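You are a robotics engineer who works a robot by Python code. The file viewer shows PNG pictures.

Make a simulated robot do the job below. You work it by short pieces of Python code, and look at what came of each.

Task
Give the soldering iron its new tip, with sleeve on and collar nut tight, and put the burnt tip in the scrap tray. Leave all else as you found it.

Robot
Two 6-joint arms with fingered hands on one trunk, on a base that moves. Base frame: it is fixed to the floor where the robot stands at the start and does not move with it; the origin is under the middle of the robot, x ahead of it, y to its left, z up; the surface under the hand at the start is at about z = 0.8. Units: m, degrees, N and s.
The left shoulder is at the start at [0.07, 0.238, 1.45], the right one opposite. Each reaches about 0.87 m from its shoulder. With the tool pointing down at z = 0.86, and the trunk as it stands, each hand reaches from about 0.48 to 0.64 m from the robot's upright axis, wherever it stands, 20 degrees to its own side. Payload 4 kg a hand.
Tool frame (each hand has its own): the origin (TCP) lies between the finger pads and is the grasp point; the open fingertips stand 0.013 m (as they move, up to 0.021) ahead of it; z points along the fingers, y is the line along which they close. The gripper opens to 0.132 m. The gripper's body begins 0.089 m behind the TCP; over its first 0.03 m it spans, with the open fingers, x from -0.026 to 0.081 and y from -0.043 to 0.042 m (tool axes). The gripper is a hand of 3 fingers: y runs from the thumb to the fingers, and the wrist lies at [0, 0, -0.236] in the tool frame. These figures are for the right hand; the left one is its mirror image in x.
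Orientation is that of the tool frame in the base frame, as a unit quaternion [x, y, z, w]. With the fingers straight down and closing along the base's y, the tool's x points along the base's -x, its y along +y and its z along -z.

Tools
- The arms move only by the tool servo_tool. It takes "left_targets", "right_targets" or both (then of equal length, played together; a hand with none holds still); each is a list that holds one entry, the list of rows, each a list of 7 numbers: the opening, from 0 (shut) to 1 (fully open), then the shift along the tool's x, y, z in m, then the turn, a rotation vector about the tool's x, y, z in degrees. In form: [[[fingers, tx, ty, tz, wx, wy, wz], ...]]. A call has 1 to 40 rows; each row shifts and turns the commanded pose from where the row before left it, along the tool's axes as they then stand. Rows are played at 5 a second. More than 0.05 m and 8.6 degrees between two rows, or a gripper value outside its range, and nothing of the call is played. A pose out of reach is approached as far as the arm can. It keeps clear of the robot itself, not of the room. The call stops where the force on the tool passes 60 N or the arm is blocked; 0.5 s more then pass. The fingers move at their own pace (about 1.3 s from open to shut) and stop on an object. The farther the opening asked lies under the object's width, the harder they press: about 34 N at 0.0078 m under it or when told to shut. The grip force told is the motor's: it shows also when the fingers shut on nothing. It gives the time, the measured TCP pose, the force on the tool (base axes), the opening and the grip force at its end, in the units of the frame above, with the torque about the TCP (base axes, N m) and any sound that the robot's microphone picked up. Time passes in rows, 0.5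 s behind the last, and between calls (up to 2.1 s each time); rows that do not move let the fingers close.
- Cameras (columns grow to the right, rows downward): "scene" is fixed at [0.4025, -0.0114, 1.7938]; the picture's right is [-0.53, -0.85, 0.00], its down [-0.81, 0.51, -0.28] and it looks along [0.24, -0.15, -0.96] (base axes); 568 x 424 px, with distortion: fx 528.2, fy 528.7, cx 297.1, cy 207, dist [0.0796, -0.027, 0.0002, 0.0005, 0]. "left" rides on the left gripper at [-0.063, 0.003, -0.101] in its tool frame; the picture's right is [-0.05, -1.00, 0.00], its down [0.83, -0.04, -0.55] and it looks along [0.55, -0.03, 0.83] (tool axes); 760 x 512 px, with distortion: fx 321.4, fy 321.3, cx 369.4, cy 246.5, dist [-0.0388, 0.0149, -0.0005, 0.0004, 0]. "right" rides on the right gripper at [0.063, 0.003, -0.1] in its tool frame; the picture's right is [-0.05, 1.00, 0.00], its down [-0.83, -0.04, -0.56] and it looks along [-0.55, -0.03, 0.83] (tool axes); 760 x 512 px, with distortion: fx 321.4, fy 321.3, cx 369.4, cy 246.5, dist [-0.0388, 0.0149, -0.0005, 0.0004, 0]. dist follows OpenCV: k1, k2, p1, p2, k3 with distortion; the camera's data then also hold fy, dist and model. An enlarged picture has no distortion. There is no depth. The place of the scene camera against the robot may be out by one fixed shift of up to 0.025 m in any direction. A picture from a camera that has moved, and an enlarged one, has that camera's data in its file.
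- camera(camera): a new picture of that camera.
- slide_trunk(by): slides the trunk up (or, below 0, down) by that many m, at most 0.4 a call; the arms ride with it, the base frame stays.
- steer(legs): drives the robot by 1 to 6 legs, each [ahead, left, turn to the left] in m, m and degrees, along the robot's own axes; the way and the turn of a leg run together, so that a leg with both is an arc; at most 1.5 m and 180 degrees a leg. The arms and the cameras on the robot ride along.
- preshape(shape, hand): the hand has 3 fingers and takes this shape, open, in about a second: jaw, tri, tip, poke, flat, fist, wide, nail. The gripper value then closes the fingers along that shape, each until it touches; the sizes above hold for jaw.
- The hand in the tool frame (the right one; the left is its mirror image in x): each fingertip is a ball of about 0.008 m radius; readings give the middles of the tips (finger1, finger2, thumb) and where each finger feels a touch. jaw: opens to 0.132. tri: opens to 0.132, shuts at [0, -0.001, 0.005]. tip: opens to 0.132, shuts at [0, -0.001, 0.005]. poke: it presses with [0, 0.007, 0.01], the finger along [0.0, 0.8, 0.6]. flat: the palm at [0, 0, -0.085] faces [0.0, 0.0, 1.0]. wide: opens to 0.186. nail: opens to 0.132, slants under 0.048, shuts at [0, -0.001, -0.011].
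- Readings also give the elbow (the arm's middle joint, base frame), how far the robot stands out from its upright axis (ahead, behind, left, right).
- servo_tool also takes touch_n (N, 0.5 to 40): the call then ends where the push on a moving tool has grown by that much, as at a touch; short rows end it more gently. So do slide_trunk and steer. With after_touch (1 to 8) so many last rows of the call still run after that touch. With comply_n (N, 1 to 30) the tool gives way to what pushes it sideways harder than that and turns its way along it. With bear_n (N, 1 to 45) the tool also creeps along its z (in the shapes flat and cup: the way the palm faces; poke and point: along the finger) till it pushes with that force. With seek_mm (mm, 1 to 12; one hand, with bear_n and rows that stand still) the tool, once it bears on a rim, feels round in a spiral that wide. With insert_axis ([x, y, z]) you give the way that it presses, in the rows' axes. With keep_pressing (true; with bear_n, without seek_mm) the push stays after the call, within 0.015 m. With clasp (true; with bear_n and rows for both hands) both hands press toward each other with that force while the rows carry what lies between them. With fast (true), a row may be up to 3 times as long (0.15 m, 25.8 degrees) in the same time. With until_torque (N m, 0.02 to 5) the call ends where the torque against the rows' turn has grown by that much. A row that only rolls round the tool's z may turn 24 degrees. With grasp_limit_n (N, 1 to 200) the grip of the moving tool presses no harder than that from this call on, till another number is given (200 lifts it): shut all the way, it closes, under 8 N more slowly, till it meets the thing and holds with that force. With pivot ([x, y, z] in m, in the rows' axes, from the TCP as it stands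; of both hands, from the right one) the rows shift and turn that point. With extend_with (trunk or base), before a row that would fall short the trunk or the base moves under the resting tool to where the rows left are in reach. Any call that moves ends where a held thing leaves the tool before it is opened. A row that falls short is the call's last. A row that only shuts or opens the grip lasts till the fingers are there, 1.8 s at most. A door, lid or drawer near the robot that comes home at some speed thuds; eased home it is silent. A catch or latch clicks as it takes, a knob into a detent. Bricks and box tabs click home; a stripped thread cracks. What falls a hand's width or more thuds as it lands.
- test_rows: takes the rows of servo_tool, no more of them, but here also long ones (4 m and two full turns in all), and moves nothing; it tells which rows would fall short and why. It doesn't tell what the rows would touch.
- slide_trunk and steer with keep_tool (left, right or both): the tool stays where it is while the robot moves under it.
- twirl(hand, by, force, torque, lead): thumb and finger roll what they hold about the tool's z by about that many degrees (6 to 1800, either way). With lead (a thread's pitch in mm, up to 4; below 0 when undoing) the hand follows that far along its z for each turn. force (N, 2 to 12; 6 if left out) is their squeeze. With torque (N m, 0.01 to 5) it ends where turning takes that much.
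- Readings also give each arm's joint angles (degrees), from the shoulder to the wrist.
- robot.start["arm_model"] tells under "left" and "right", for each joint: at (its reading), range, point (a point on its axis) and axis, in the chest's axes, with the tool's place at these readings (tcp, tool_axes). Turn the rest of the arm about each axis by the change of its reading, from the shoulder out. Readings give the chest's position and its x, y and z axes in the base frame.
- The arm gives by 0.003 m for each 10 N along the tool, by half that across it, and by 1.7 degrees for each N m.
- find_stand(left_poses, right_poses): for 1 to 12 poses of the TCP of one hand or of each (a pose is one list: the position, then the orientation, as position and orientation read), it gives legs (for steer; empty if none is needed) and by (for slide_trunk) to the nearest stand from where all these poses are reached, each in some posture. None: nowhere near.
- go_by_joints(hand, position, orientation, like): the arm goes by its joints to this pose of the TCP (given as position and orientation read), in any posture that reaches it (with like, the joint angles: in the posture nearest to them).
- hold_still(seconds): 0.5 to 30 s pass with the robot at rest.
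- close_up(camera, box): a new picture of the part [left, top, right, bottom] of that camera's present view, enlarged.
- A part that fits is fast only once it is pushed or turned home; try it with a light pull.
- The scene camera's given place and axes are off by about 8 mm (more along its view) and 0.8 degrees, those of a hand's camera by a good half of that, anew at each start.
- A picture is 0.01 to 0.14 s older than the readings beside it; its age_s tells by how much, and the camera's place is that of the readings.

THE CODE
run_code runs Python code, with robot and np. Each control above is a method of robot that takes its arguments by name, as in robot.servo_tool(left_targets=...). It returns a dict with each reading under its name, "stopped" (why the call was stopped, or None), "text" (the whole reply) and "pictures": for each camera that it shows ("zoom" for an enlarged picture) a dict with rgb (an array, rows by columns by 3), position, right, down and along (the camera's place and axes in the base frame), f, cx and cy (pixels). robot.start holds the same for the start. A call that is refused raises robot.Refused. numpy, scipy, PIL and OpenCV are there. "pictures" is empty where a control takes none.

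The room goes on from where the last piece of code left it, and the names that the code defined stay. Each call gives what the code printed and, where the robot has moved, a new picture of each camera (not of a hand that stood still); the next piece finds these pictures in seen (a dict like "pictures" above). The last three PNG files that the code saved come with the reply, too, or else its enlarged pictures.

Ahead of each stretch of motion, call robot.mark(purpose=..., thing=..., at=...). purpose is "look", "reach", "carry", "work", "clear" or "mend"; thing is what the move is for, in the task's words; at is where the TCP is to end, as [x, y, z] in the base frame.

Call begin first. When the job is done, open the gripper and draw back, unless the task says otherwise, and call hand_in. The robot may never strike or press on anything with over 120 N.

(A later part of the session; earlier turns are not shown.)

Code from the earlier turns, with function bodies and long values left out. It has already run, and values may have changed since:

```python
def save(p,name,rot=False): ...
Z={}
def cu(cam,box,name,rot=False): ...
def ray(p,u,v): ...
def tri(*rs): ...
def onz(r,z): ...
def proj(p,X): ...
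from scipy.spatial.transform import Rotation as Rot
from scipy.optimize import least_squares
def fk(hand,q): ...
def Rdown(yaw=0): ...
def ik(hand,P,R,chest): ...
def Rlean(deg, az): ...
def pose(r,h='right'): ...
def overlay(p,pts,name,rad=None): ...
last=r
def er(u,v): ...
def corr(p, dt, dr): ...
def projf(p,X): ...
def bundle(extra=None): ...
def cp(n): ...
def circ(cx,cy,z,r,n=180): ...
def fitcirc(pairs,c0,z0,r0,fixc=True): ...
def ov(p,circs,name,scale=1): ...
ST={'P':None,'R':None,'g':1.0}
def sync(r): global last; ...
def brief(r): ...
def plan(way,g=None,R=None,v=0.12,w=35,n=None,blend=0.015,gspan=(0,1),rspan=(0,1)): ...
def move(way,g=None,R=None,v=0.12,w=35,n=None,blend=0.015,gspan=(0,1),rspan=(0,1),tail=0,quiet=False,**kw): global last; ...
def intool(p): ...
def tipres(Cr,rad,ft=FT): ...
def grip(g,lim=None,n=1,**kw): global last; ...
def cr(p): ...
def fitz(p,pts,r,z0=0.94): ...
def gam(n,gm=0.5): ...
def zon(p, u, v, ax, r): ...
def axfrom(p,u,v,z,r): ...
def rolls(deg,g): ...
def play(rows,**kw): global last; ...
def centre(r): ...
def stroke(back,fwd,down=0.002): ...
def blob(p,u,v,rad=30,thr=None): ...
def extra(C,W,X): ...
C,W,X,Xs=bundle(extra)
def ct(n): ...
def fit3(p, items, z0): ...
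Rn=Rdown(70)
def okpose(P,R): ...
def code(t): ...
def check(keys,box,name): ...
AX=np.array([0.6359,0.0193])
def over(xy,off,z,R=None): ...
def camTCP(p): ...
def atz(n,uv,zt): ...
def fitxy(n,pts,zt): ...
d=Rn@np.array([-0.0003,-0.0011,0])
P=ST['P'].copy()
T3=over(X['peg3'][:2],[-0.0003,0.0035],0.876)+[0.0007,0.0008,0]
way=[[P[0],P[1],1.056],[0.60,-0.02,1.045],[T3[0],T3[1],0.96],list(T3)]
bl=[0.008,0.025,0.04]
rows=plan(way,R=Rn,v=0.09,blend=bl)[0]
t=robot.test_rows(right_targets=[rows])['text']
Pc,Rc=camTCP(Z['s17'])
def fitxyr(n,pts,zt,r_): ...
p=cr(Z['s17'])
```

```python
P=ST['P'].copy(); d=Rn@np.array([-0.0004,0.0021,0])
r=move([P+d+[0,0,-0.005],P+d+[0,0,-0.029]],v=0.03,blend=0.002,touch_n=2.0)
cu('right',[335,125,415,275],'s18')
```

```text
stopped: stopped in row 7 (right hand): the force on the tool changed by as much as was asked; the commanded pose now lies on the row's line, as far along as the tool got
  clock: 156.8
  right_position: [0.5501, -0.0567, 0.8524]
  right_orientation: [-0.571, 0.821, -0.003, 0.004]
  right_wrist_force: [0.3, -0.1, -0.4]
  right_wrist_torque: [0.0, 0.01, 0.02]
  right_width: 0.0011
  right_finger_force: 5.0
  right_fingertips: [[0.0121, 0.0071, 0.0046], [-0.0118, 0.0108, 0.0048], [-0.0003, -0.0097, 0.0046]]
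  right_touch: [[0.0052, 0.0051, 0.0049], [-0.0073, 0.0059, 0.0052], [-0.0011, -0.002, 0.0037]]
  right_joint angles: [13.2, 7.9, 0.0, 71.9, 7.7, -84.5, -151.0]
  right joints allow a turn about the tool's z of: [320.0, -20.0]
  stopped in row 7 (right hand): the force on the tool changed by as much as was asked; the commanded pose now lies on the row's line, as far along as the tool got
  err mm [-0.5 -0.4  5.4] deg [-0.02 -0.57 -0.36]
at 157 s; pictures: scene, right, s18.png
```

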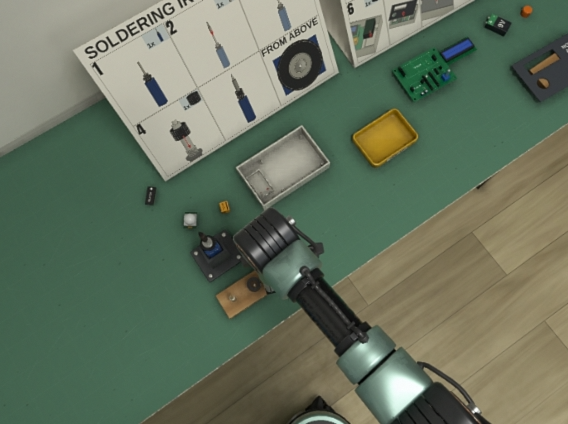

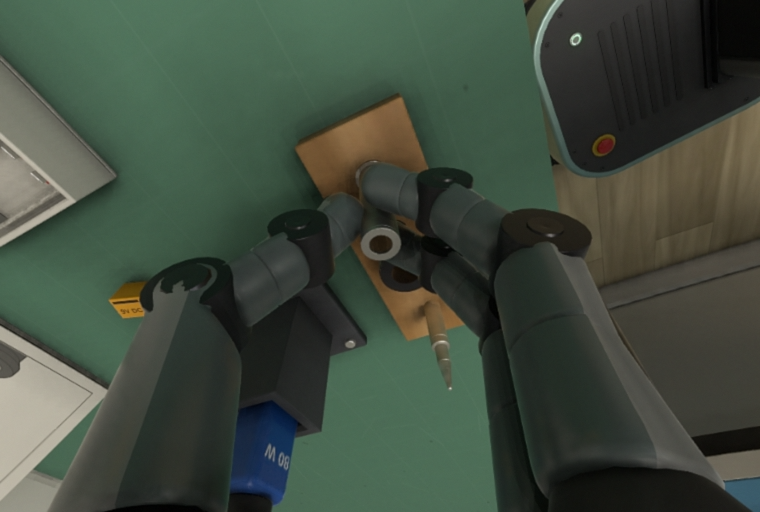

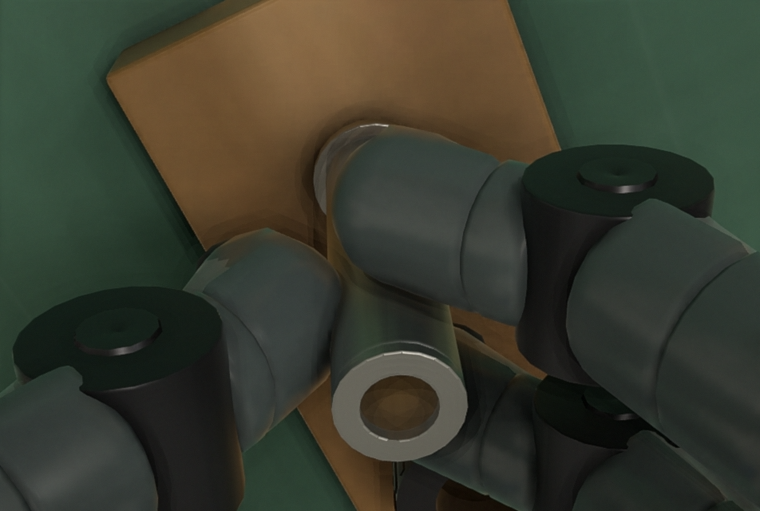

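```python
SLVPARK=(pose(last)[0].copy(),Rn.copy())
robot.mark(purpose='clear',thing='sleeve',at=[0.550,-0.057,0.90])
r=grip(0.2)
cu('right',[335,125,415,275],'s19')
T=over(AX,[0.0,0.004],0.977)+[0.0007,0.0012,0]; print(T)
robot.mark(purpose='reach',thing='burnt tip',at=[float(t) for t in T])
P=ST['P'].copy()
way=[[P[0],P[1],0.95],[0.595,-0.015,1.03],[T[0],T[1],1.04],list(T)]
bl=[0.05,0.03,0.014]
rows=plan(way,R=Rn,v=0.12,blend=bl)[0]; t=robot.test_rows(right_targets=[rows])['text']; print(len(rows),t)
if 'every row' in t:
    r=move(way,R=Rn,v=0.12,blend=bl,tail=2)
    cu('right',[335,125,415,275],'o20')
```

```text
stopped: None
  clock: 158.2
  right_position: [0.5496, -0.0568, 0.8525]
  right_orientation: [-0.571, 0.821, -0.003, 0.004]
  right_wrist_force: [1.3, 0.2, 0.2]
  right_mean force: [-0.03, -0.26, -0.16]
  right_wrist_torque: [-0.03, -0.02, 0.02]
  right_width: 0.0309
  right_finger_force: 0.1
  right_fingertips: [[0.0115, 0.0245, 0.0049], [-0.0117, 0.0239, 0.005], [-0.0001, -0.0217, 0.0044]]
  right_joint angles: [13.1, 7.9, 0.0, 71.9, 7.7, -84.5, -151.0]
  right joints allow a turn about the tool's z of: [320.0, -20.0]
[0.64035877 0.01913192 0.977     ]
17 every row is in reach
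right fingertips at the last pose, as now bent (base frame): [[0.616, 0.016, 0.972], [0.625, 0.038, 0.972], [0.662, 0.012, 0.973]]
stopped: None
  clock: 162.4
  right_position: [0.6405, 0.0188, 0.9776]
  right_orientation: [-0.574, 0.819, 0.0, -0.002]
  right_wrist_force: [-0.6, 0.5, 0.4]
  right_mean force: [0.37, 0.56, -0.12]
  right_wrist_torque: [0.05, 0.0, -0.01]
  right_width: 0.0279
  right_finger_force: 0.2
  right_fingertips: [[0.0123, 0.0219, 0.005], [-0.0126, 0.0227, 0.0056], [-0.0001, -0.0217, 0.0044]]
  right_joint angles: [33.5, 0.5, 0.0, 65.1, 0.3, -98.5, -149.3]
  right joints allow a turn about the tool's z of: [320.0, -20.0]
  err mm [ 0.1 -0.3  0.6] deg [-0.13  0.19  0.05]
at 162 s; pictures: scene, right, s19.png, o20.png
```

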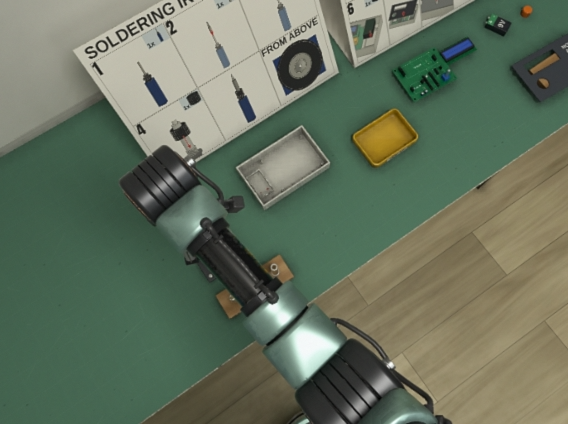

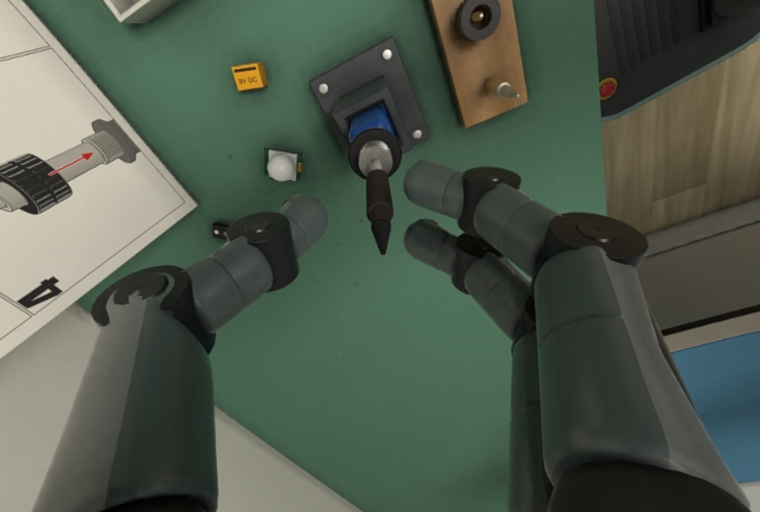

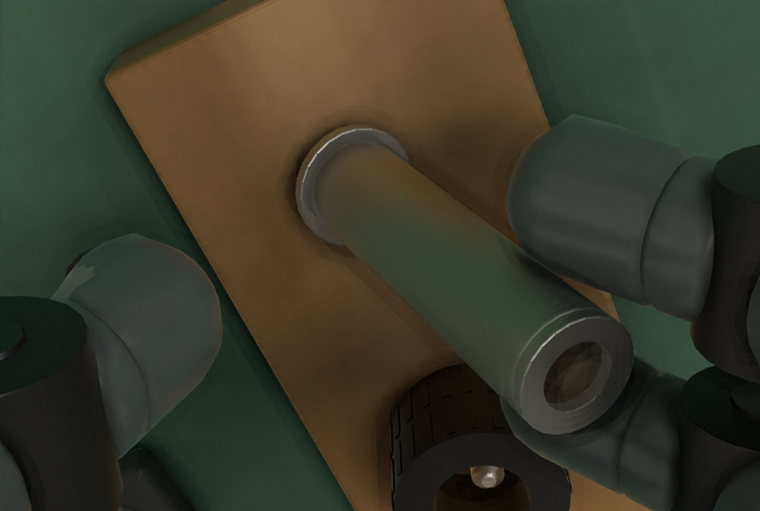

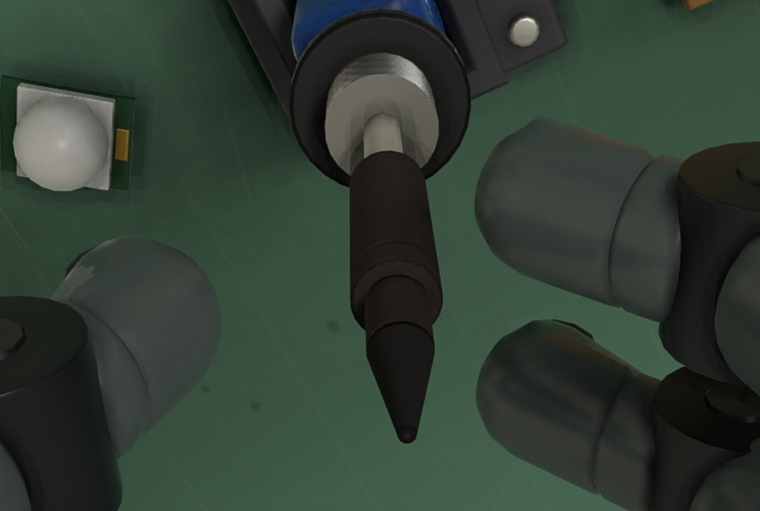

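```python
p=corr(cu('scene',[250,250,300,290],'sc20'),C['scene'][:3],C['scene'][3:])
ov(p,[(X['peg3'][0],X['peg3'][1],0.819,0.0074),(X['peg3'][0],X['peg3'][1],0.868,0.0063)],'sc20o.png')
Pc,Rc=camTCP(Z['o20']); print(Pc)
print('tip',atz('o20',(407,435),Pc[2]-1.0057)*1e3)
print('stub top',fitxy('o20',[(325,125),(340,90),(381,73),(422,88),(439,125),(340,166),(428,160)],Pc[2]-0.932))
print('cone start',fitxyr('o20',[(366,350),(376,329),(400,321),(424,329),(434,350)],Pc[2]-0.9916,0.0033))
print('shoulder',fitxyr('o20',[(351,298),(364,269),(395,257),(428,268),(443,297)],Pc[2]-0.9815,0.0046))
print('bottom',fitxyr('o20',[(349,185),(360,160),(386,151),(412,158),(425,180)],Pc[2]-0.9527,0.0046))
print('heater base',fitxyr('o20',[(361,132),(367,118),(381,113),(395,118),(401,130)],Pc[2]-0.932,0.0028))
```

```text
[0.64140133 0.0184394  0.9777449 ]
tip [  1.67928195   5.89038329 -27.9550972 ]
stub top (array([2.17, 5.54, 8.04]), np.float64(0.08))
cone start (array([1.59, 5.8 ]), np.float64(0.05))
shoulder (array([2.02, 5.87]), np.float64(0.21))
bottom (array([2.42, 5.69]), np.float64(0.19))
heater base (array([1.81, 5.4 ]), np.float64(0.05))
at 162 s; pictures: sc20.png, sc20o.png
```

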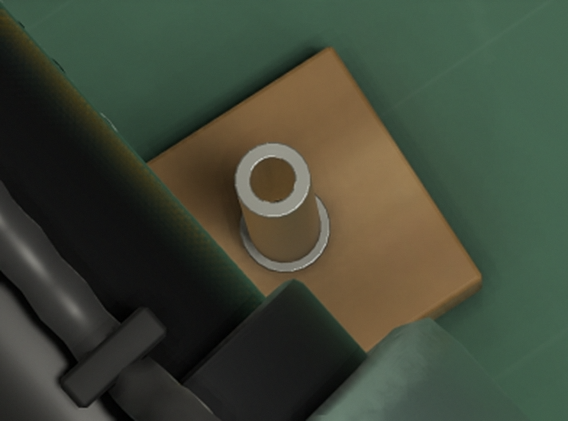

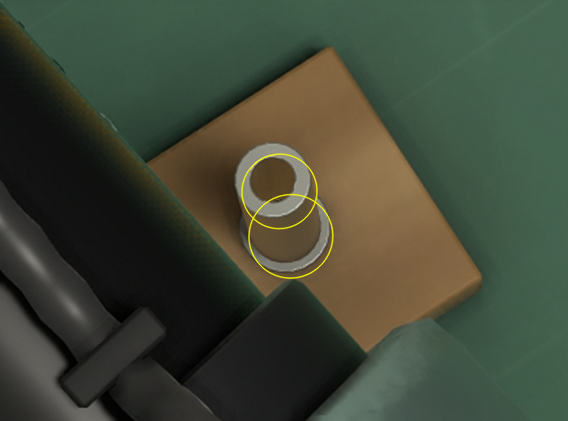

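```python
P=ST['P'].copy(); d=Rn@np.array([0.0021,0.0019,0])
r=move([P+d],g=0.15,n=2,quiet=True)
cu('right',[335,125,415,275],'o21')
r=grip(0.0,lim=5,n=3)
print(centre(r))
cu('right',[335,125,415,275],'o22')
```

```text
err mm [ 1.6 -1.   0.5] deg [-0.07  0.09  0.05]
stopped: None
  clock: 165.6
  right_position: [0.6394, 0.017, 0.9777]
  right_orientation: [-0.574, 0.819, 0.0, -0.002]
  right_wrist_force: [1.2, -0.1, 0.1]
  right_mean force: [0.28, -0.13, -0.03]
  right_wrist_torque: [-0.02, 0.01, 0.0]
  right_width: 0.0
  right_finger_force: 4.8
  right_fingertips: [[0.0125, 0.0042, 0.004], [-0.012, 0.0054, 0.0033], [-0.0009, -0.0054, 0.0026]]
  right_touch: [[0.0052, 0.0072, 0.0026], [-0.0044, 0.0066, 0.0025], [0.0004, 0.0015, 0.0026]]
  right_joint angles: [32.9, 0.6, 0.0, 66.2, 0.4, -98.9, -149.3]
  right joints allow a turn about the tool's z of: [320.0, -20.0]
(array([0.00035759, 0.00699669]), np.float64(0.012460318459753872))
at 166 s; pictures: scene, right, o21.png, o22.png
```

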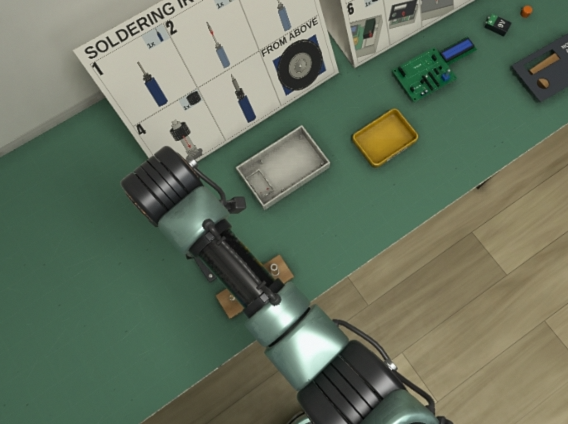

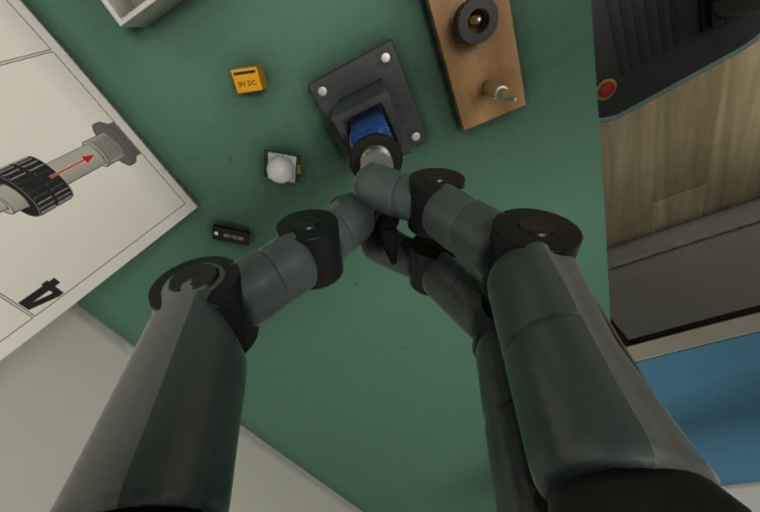

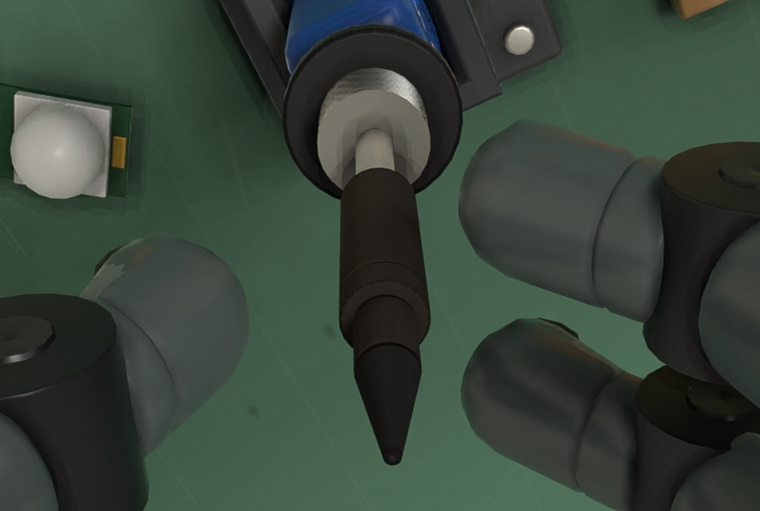

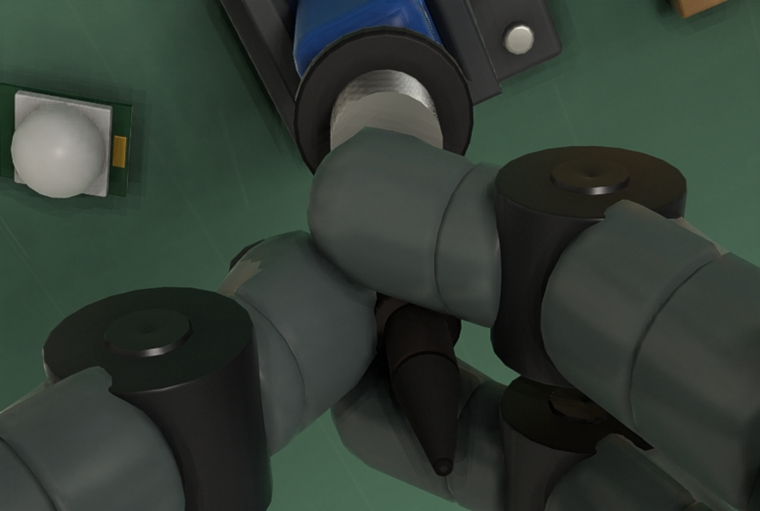

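```python
Pc,Rc=camTCP(Z['o22']); print(Pc)
print('tip before',atz('o21',(394,456),Pc[2]-1.0057)*1e3,'after',atz('o22',(444,467),Pc[2]-1.0057)*1e3)
print('cone start',fitxyr('o22',[(391,378),(402,358),(425,352),(449,360),(460,380)],Pc[2]-0.9916,0.0033))
print('stub before',fitxyr('o21',[(317,140),(333,104),(374,89),(414,104),(431,140)],Pc[2]-0.932,0.008),'after',fitxyr('o22',[(329,140),(345,105),(386,91),(427,105),(443,140)],Pc[2]-0.932,0.008))
robot.mark(purpose='carry',thing='burnt tip',at=[0.645,-0.375,0.83])
P=ST['P'].copy(); d=Rn@np.array([0.0,0.003,0])
r=move([P+d+[0,0,0.003],P+d+[0,0,0.018]],v=0.03,blend=0.003,tail=2)
cu('right',[335,125,415,275],'o23')
```

```text
[0.63983108 0.01736071 0.97685603]
tip before [  0.17091158   4.70188956 -28.84397278] after [ -1.24407166   8.96820296 -28.84397278]
cone start (array([-1.37,  8.11]), np.float64(0.13))
stub before (array([0.39, 4.3 ]), np.float64(0.12)) after (array([0.13, 5.99]), np.float64(0.22))
stopped: None
  clock: 167.0
  right_position: [0.6361, 0.0186, 0.9956]
  right_orientation: [-0.574, 0.819, 0.003, -0.003]
  right_wrist_force: [2.2, -0.3, -1.0]
  right_mean force: [2.22, -0.71, -0.73]
  right_wrist_torque: [0.0, -0.03, -0.04]
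  right_width: 0.0
  right_finger_force: 4.7
  right_fingertips: [[0.011, 0.0046, 0.0039], [-0.012, 0.0054, 0.0033], [0.0002, -0.0063, 0.0032]]
  right_touch: [-, -, [0.0003, 0.0007, 0.0034]]
  right_joint angles: [32.8, 0.6, 0.0, 69.4, 0.6, -102.4, -149.2]
  right joints allow a turn about the tool's z of: [320.0, -20.0]
  err mm [ 1.1 -0.2  0.6] deg [0.08 0.48 0.05]
at 167 s; pictures: scene, right, o23.png
```

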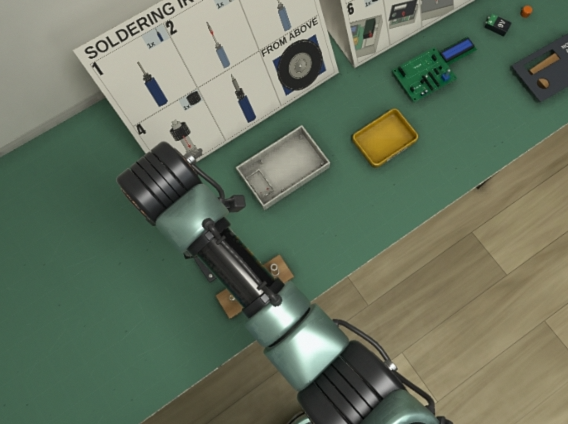

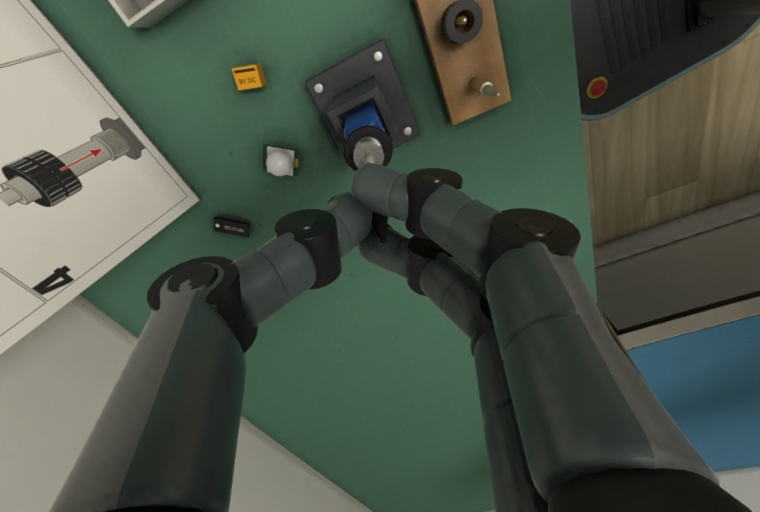

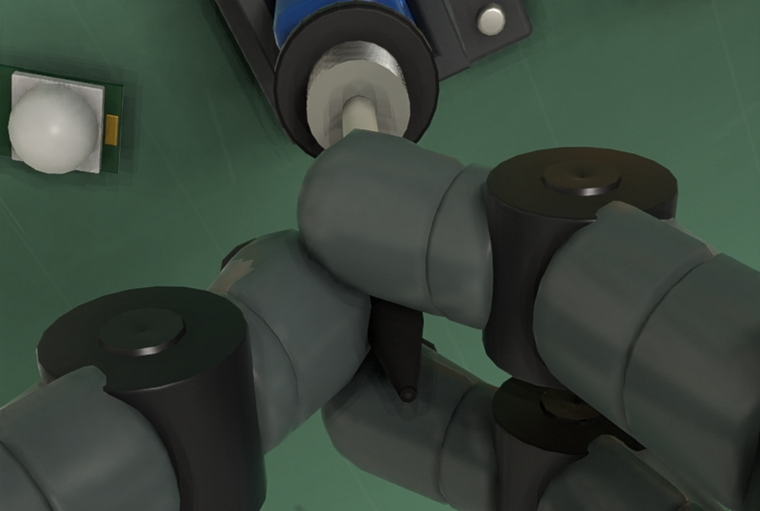

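```python
o,d_=ray(ct('o23'),408,395); print('tip top if x=-1:',(o+d_*(-0.001-o[0])/d_[0])*1e3)
robot.mark(purpose='mend',thing='burnt tip',at=[0.6375,0.0251,0.975])
r=grip(0.17)
ST['P']=0.5*(ST['P']+pose(r)[0])
PIN=np.array([0.006,-0.0005])
T=over(AX,PIN,0.975); print(T)
r=move([T],n=4,tail=2)
cu('right',[325,125,405,275],'o24')
```

```text
tip top if x=-1: [ -1.           6.36151947 -17.69434949]
stopped: None
  clock: 168.0
  right_position: [0.6353, 0.0189, 0.9948]
  right_orientation: [-0.574, 0.819, 0.003, -0.004]
  right_wrist_force: [0.6, -0.5, -0.2]
  right_mean force: [1.03, -0.04, -0.35]
  right_wrist_torque: [-0.02, 0.02, 0.01]
  right_width: 0.0215
  right_finger_force: 0.1
  right_fingertips: [[0.0117, 0.0189, 0.0042], [-0.0116, 0.0189, 0.0044], [0.0001, -0.02, 0.0046]]
  right_joint angles: [32.8, 0.5, 0.0, 69.3, 0.6, -102.4, -149.2]
  right joints allow a turn about the tool's z of: [320.0, -20.0]
[0.63748227 0.02510917 0.975     ]
stopped: None
  clock: 169.3
  right_position: [0.6374, 0.0264, 0.9755]
  right_orientation: [-0.574, 0.819, 0.003, -0.003]
  right_wrist_force: [0.5, 0.2, -0.2]
  right_mean force: [-0.03, 0.47, 0.41]
  right_wrist_torque: [0.01, 0.01, 0.01]
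  right_width: 0.0216
  right_finger_force: 0.1
  right_fingertips: [[0.0117, 0.0189, 0.0042], [-0.0116, 0.0189, 0.0044], [0.0001, -0.02, 0.0046]]
  right_joint angles: [33.1, -0.2, 0.0, 65.3, 0.0, -98.7, -149.0]
  right joints allow a turn about the tool's z of: [320.0, -20.0]
  err mm [-0.1  1.3  0.5] deg [0.08 0.48 0.05]
at 169 s; pictures: scene, right, o24.png
```

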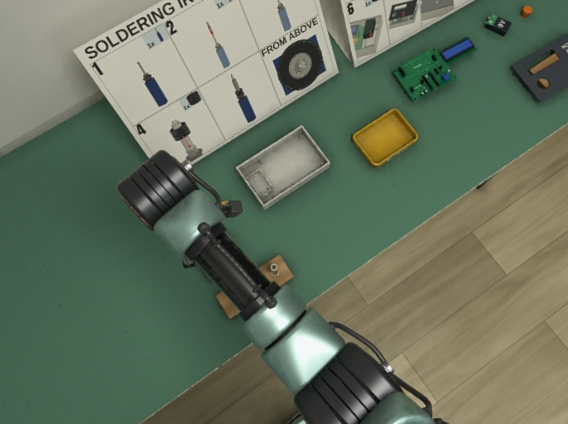

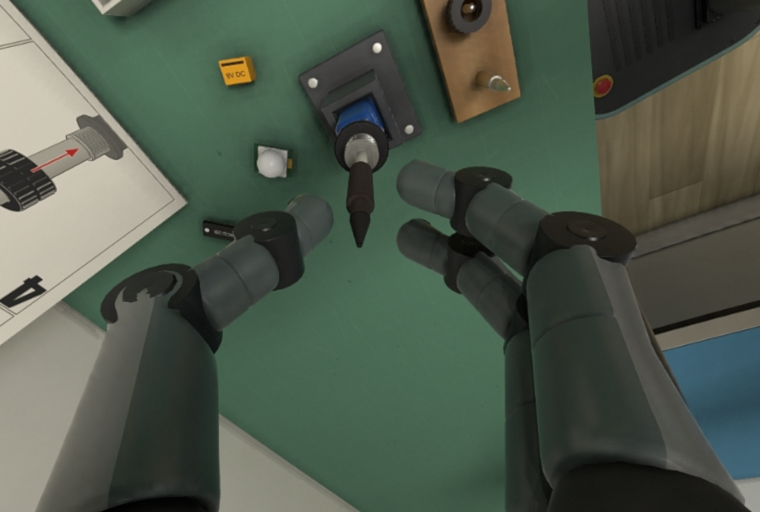

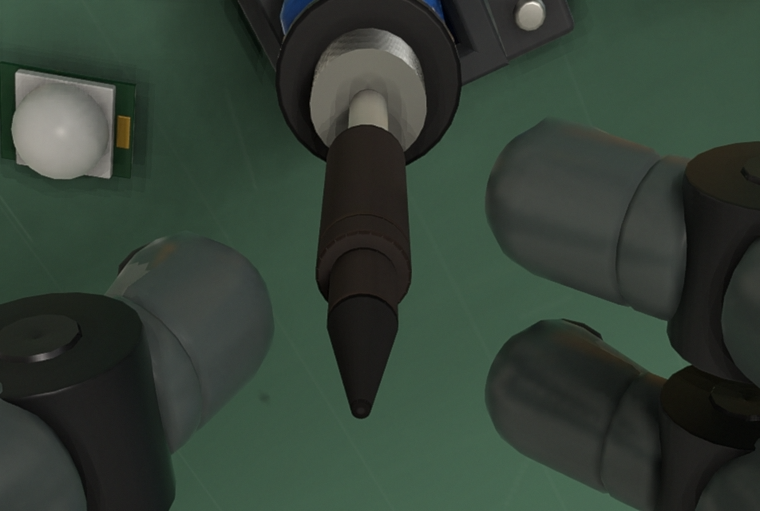

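```python
Pc,Rc=camTCP(Z['o24']); print(Pc)
print('tip',atz('o24',(360,409),Pc[2]-1.0057)*1e3)
print('stub top',fitxy('o24',[(309,102),(326,66),(368,49),(410,65),(427,101),(325,142),(415,138)],Pc[2]-0.932))
print('cone start',fitxyr('o24',[(327,322),(338,301),(362,293),(387,301),(398,322)],Pc[2]-0.9916,0.0033))
print('shoulder',fitxyr('o24',[(316,273),(330,243),(363,231),(397,243),(411,273)],Pc[2]-0.9815,0.0046))
print('bottom',fitxyr('o24',[(327,160),(338,134),(366,125),(394,133),(406,158)],Pc[2]-0.9527,0.0046))
```

```text
[0.63878439 0.02535913 0.97483521]
tip [  6.68605082  -0.65922014 -30.86479378]
stub top (array([ 6.76, -0.87,  7.92]), np.float64(0.17))
cone start (array([ 6.46, -0.69]), np.float64(0.05))
shoulder (array([ 6.58, -0.75]), np.float64(0.12))
bottom (array([ 7.1, -0.8]), np.float64(0.2))
at 169 s; pictures: none, as the robot has not moved
```

```python
robot.mark(purpose='reach',thing='burnt tip',at=[0.637,0.024,0.975])
r=play([[0.17,0.0011,0,0,0,0,0],[0,0,0,0,0,0,0],[0,0,0,0,0,0,0],[0,0,0,0,0,0,0]],grasp_limit_n=7)
cu('right',[325,125,405,275],'o25')
```

```text
stopped: None
  clock: 171.0
  right_position: [0.6379, 0.0252, 0.9751]
  right_orientation: [-0.574, 0.819, 0.003, -0.003]
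  right_wrist_force: [0.8, 0.2, -0.1]
  right_mean force: [0.84, -0.19, 0.14]
  right_wrist_torque: [0.01, 0.02, 0.02]
  right_width: 0.0
  right_finger_force: 7.9
  right_fingertips: [[0.0123, 0.0118, 0.0059], [-0.0117, 0.0034, 0.0044], [-0.0004, -0.0057, 0.0041]]
  right_touch: [[0.0098, 0.0068, 0.0053], -, [0.0036, -0.0004, 0.0036]]
  right_joint angles: [33.1, -0.1, 0.0, 65.3, 0.1, -98.7, -149.0]
  right joints allow a turn about the tool's z of: [320.0, -20.0]
  err mm [0.8 1.1 0.1] deg [0.08 0.48 0.05]
at 171 s; pictures: scene, right, o25.png
```

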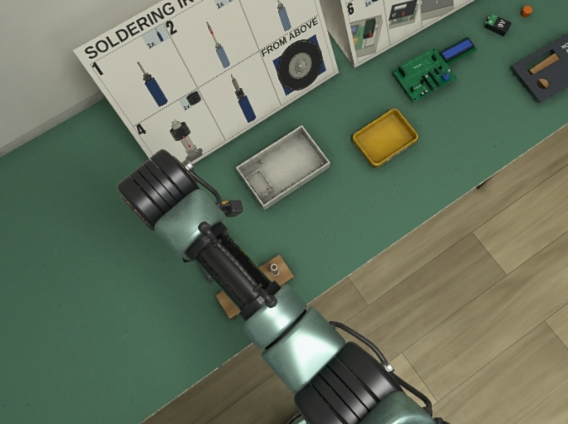

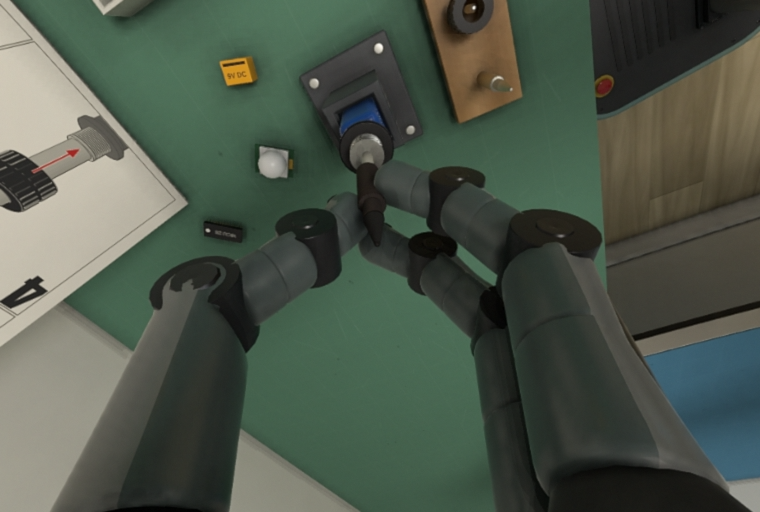

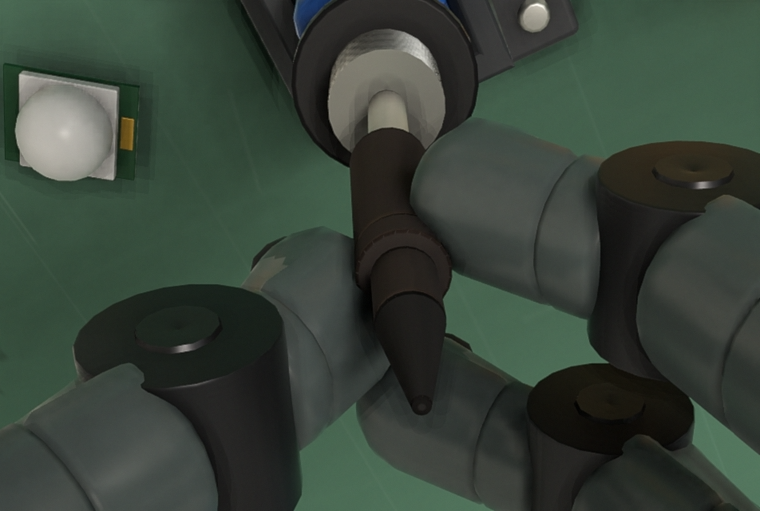

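```python
print('tip',atz('o25',(423,405),Pc[2]-1.0057)*1e3)
print('stub top',fitxy('o25',[(328,102),(345,66),(387,49),(429,65),(446,101)],Pc[2]-0.932))
print('cone start',fitxyr('o25',[(374,320),(385,299),(409,291),(434,299),(445,320)],Pc[2]-0.9916,0.0033))
print('shoulder',fitxyr('o25',[(356,273),(370,243),(403,231),(437,243),(451,273)],Pc[2]-0.9815,0.0046))
print('bottom',fitxyr('o25',[(350,162),(361,137),(389,128),(415,135)],Pc[2]-0.9527,0.0046))
robot.mark(purpose='carry',thing='burnt tip',at=[0.645,-0.375,0.83])
P=ST['P'].copy(); d=Rn@np.array([0.0,-0.003,0]); R2=Rn@Rot.from_euler('x',-2,degrees=True).as_matrix()
r=move([P+d+[0,0,0.002],P+d+[0,0,0.042]],R=R2,rspan=(0,0.15),v=0.035,blend=0.002,tail=2)
cu('right',[325,125,405,275],'o26')
```

```text
tip [  6.7975857    4.43403742 -30.86479378]
stub top (array([6.33, 1.7 , 8.11]), np.float64(0.06))
cone start (array([6.43, 3.59]), np.float64(0.05))
shoulder (array([6.38, 3.19]), np.float64(0.12))
bottom (array([6.57, 1.82]), np.float64(0.17))
stopped: None
  clock: 173.3
  right_position: [0.6395, 0.0228, 1.0169]
  right_orientation: [-0.574, 0.818, 0.014, -0.013]
  right_wrist_force: [-0.1, 0.6, -0.6]
  right_mean force: [-0.23, -0.45, -0.38]
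  right_wrist_torque: [0.0, 0.0, 0.0]
  right_width: 0.0
  right_finger_force: 6.9
  right_fingertips: [[0.0115, 0.0113, 0.0058], [-0.0117, 0.0034, 0.0044], [-0.0004, -0.0057, 0.0041]]
  right_touch: [[0.0091, 0.0065, 0.0057], -, [0.003, -0.0011, 0.0037]]
  right_joint angles: [35.8, 0.5, 0.0, 68.4, 1.3, -106.1, -149.0]
  right joints allow a turn about the tool's z of: [320.0, -20.0]
  err mm [-0.4 -0.2 -0.1] deg [-0.22  0.26  0.12]
at 173 s; pictures: scene, right, o26.png
```

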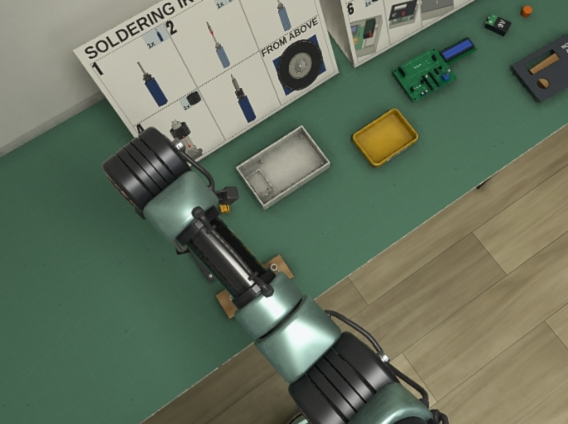

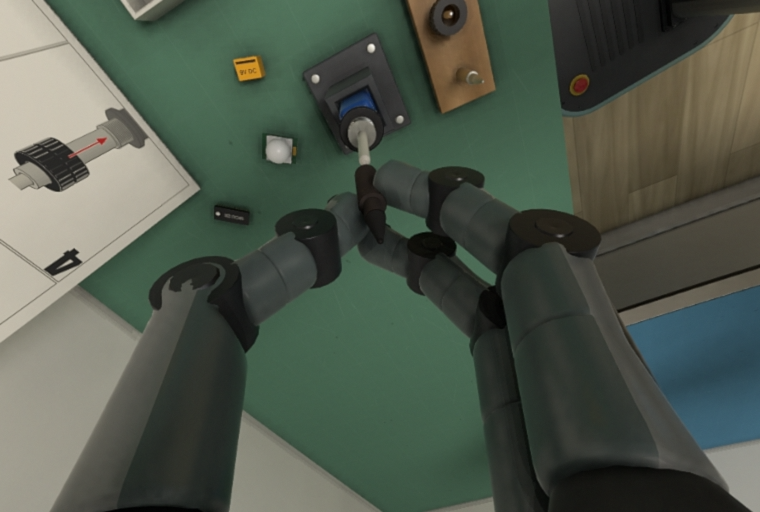

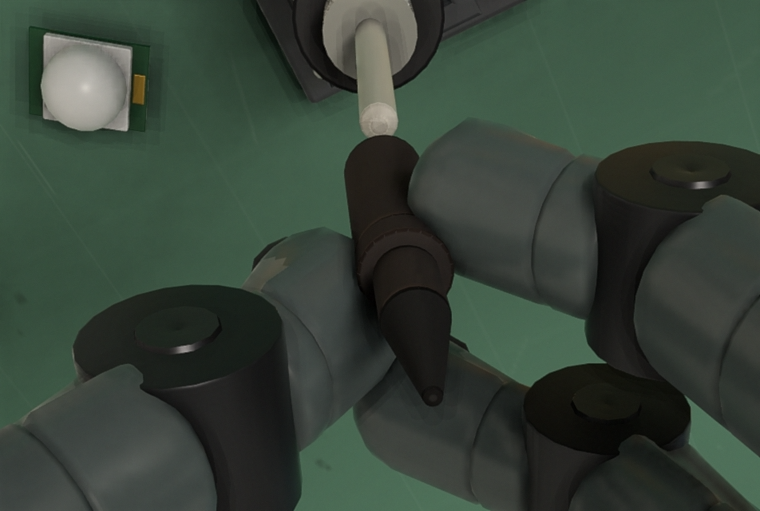

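```python
cu('right',[340,115,390,180],'h26')
p=cr(Z['d'])
for nm,uv in [('FL',(160,72)),('FR',(540,42)),('NR',(688,335)),('NL',(262,380))]: print(nm,onz(ray(p,*er(*uv)),0.823))
print('floor centre',onz(ray(p,*er(405,235)),0.808))
q=corr(cu('scene',[340,100,430,175],'tray'),C['scene'][:3],C['scene'][3:])
def Rly(yaw,lean):  # fingers lean toward the tool's -x side
    return Rdown(yaw)@Rot.from_euler('y',-lean,degrees=True).as_matrix()
Rt=Rly(-45,30); print(Rt[:,2],Rt[:,0])
```

```text
FL [ 0.7018 -0.3318  0.823 ]
FR [ 0.7051 -0.4377  0.823 ]
NR [ 0.6265 -0.4398  0.823 ]
NL [ 0.6214 -0.3335  0.823 ]
floor centre [ 0.6589 -0.3898  0.808 ]
[ 0.35355339 -0.35355339 -0.8660254 ] [-0.61237244  0.61237244 -0.5       ]
at 173 s; pictures: h26.png, tray.png
```

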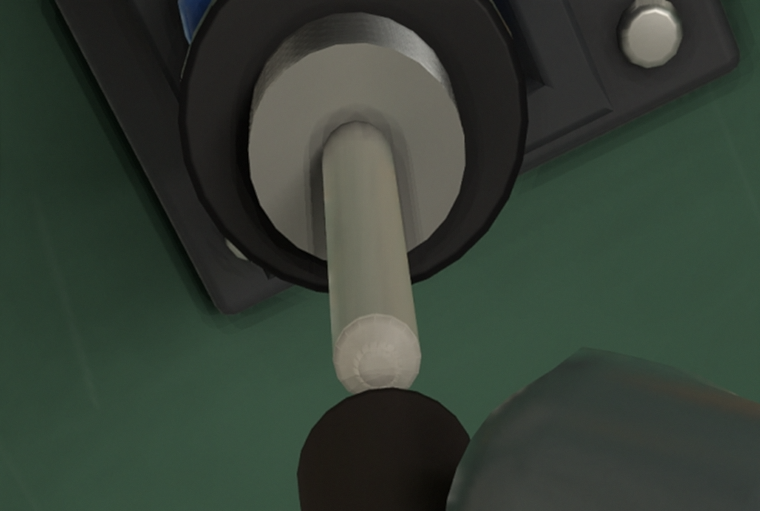

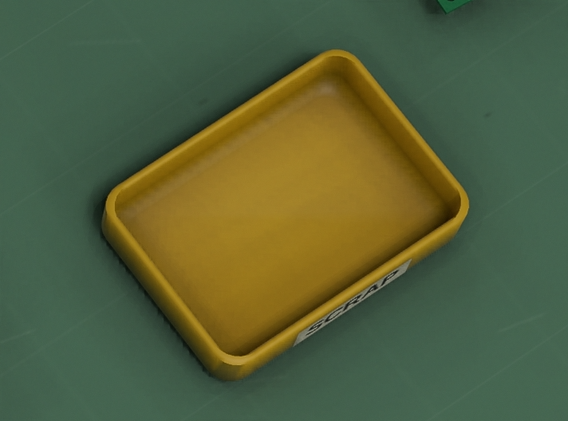

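```python
p=cr(Z['h26'])
s_=fitcirc([(p,[(248,150),(278,72),(356,42),(435,72),(465,150),(280,230),(430,232)])],AX,0.932,0.008,fixc=False); print('stub top free',s_)
def basexy(p,pts,z):
    Q=np.array([onz(ray(p,*uv),z)[:2] for uv in pts])
    s=least_squares(lambda x:(np.linalg.norm(Q-x[:2],axis=1)-x[2])*1e3,[*Q.mean(0),0.004],x_scale=1e-3); return s.x.round(4)
c_=basexy(p,[(248,150),(278,72),(356,42),(435,72),(465,150),(280,230),(430,232)],0.932); print(c_)
print('heater chamfer start',fitcirc([(p,[(332,357),(345,326),(376,314),(408,326),(421,357)])],c_[:2],0.978,0.0026))
print('heater top',fitcirc([(p,[(355,372),(362,356),(378,349),(394,356),(400,372),(378,388)])],c_[:2],0.98,0.0012))
pd=cr(Z['d'])
for nm,uv,uv2 in [('FL',(166,76),(109,208)),('FR',(535,50),(338,51)),('NR',(677,333),(466,208)),('NL',(266,373),(232,363))]: print(nm,tri(ray(pd,*er(*uv)),ray(q,*uv2)))
bot=np.array([0.006,0.0012,0.022])
Tt=np.array([0.674,-0.405,0.815])-Rt@bot; print(Tt)
P=ST['P'].copy()
way=[[0.635,-0.05,1.022],[0.63,-0.25,0.98],Tt+[0,0,0.085]]
rows=plan(way,R=Rt,v=0.16,w=42,blend=0.06,rspan=(0.05,1))[0]; t=robot.test_rows(right_targets=[rows])['text']; print(len(rows),t)
```

```text
stub top free (array([ 1.1219,  0.    ,  0.6202, -0.0286]), np.float64(0.0))
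[0.635  0.0186 0.008 ]
heater chamfer start (array([0.9773, 0.0026]), np.float64(0.06))
heater top (array([0.9793, 0.0012]), np.float64(0.15))
FL (array([ 0.6877, -0.32  ,  0.8516]), [0.0005, 0.0005])
FR (array([ 0.7011, -0.4316,  0.8278]), [0.0004, 0.0004])
NR (array([ 0.6274, -0.4359,  0.8252]), [0.0008, 0.0008])
NL (array([ 0.6211, -0.3296,  0.8346]), [0.0008, 0.0008])
[ 0.66904753 -0.40174459  0.83705256]
20 every row is in reach
right fingertips at the last pose, as now bent (base frame): [[0.672, -0.388, 0.911], [0.681, -0.407, 0.924], [0.667, -0.407, 0.918]]
at 173 s; pictures: scene
```

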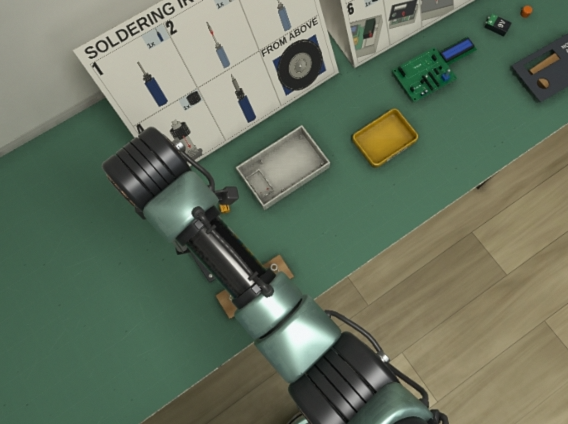

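```python
robot.mark(purpose='carry',thing='burnt tip',at=[float(t) for t in Tt])
r=move(way,R=Rt,v=0.16,w=42,blend=0.06,rspan=(0.05,1))
cu('right',[230,0,500,270],'t27')
```

```text
stopped: None
  clock: 178.4
  right_position: [0.6703, -0.4012, 0.9217]
  right_orientation: [0.369, 0.893, -0.098, 0.239]
  right_wrist_force: [-0.2, 0.2, 0.3]
  right_wrist_torque: [-0.01, -0.02, 0.02]
  right_width: 0.0
  right_finger_force: 7.5
  right_fingertips: [[0.0121, 0.0103, 0.0047], [-0.0117, 0.0034, 0.0044], [-0.0003, -0.0064, 0.0039]]
  right_touch: [[0.0091, 0.0061, 0.0036], -, [0.0029, -0.0013, 0.0038]]
  right_joint angles: [23.3, 35.7, 0.0, 47.2, 14.0, -53.1, -49.6]
  right joints allow a turn about the tool's z of: [220.0, -120.0]
  err mm [ 1.3  0.5 -0.4] deg [ 0.1  -0.01  0.12]
at 178 s; pictures: scene, right, t27.png
```

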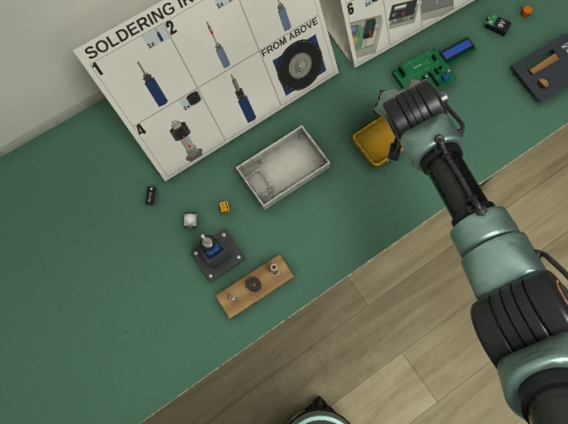

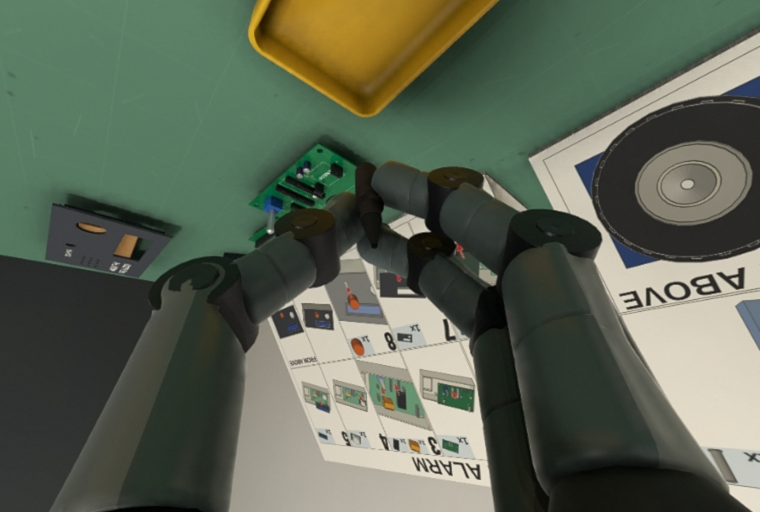

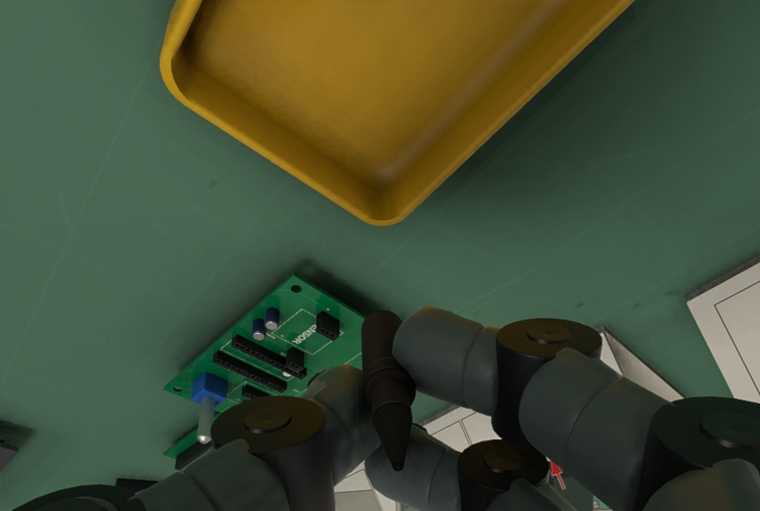

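```python
p=cr(Z['t27'])
print(tri(ray(pd,*er(535,50)),ray(q,338,51),ray(p,383,221)),tri(ray(pd,*er(677,333)),ray(q,466,208),ray(p,170,80)))
print('floor corner',tri(ray(pd,*er(495,95)),ray(q,327,90),ray(p,385,176)))
r=robot.slide_trunk(by=-0.084,touch_n=3); brief(r); sync(r); print(r['trunk travel left (down, up)'],r['left_position'])
cu('right',[230,60,500,300],'t28')
```

```text
(array([ 0.7023, -0.4327,  0.8239]), [0.0015, 0.0005, 0.0019]) (array([ 0.6288, -0.4375,  0.8208]), [0.0018, 0.0006, 0.0018])
floor corner (array([ 0.6939, -0.4229,  0.8169]), [0.001, 0.001, 0.0015])
stopped: None
  clock: 184.3
  right_position: [0.6681, -0.4014, 0.8378]
  right_orientation: [0.37, 0.893, -0.099, 0.239]
  right_wrist_force: [-0.2, 0.2, 0.1]
  right_wrist_torque: [-0.04, -0.01, -0.02]
  right_width: 0.0
  right_finger_force: 7.2
  right_fingertips: [[0.0121, 0.0103, 0.0047], [-0.0117, 0.0034, 0.0044], [-0.0003, -0.0064, 0.0039]]
  right_touch: [[0.009, 0.0062, 0.0043], -, [0.0028, -0.0012, 0.0041]]
  right_joint angles: [23.4, 35.6, 0.0, 46.8, 13.9, -52.8, -49.6]
[-0.811, 0.129] [0.4898, 0.5417, 0.9628]
at 184 s; pictures: scene, right, left, t28.png
```

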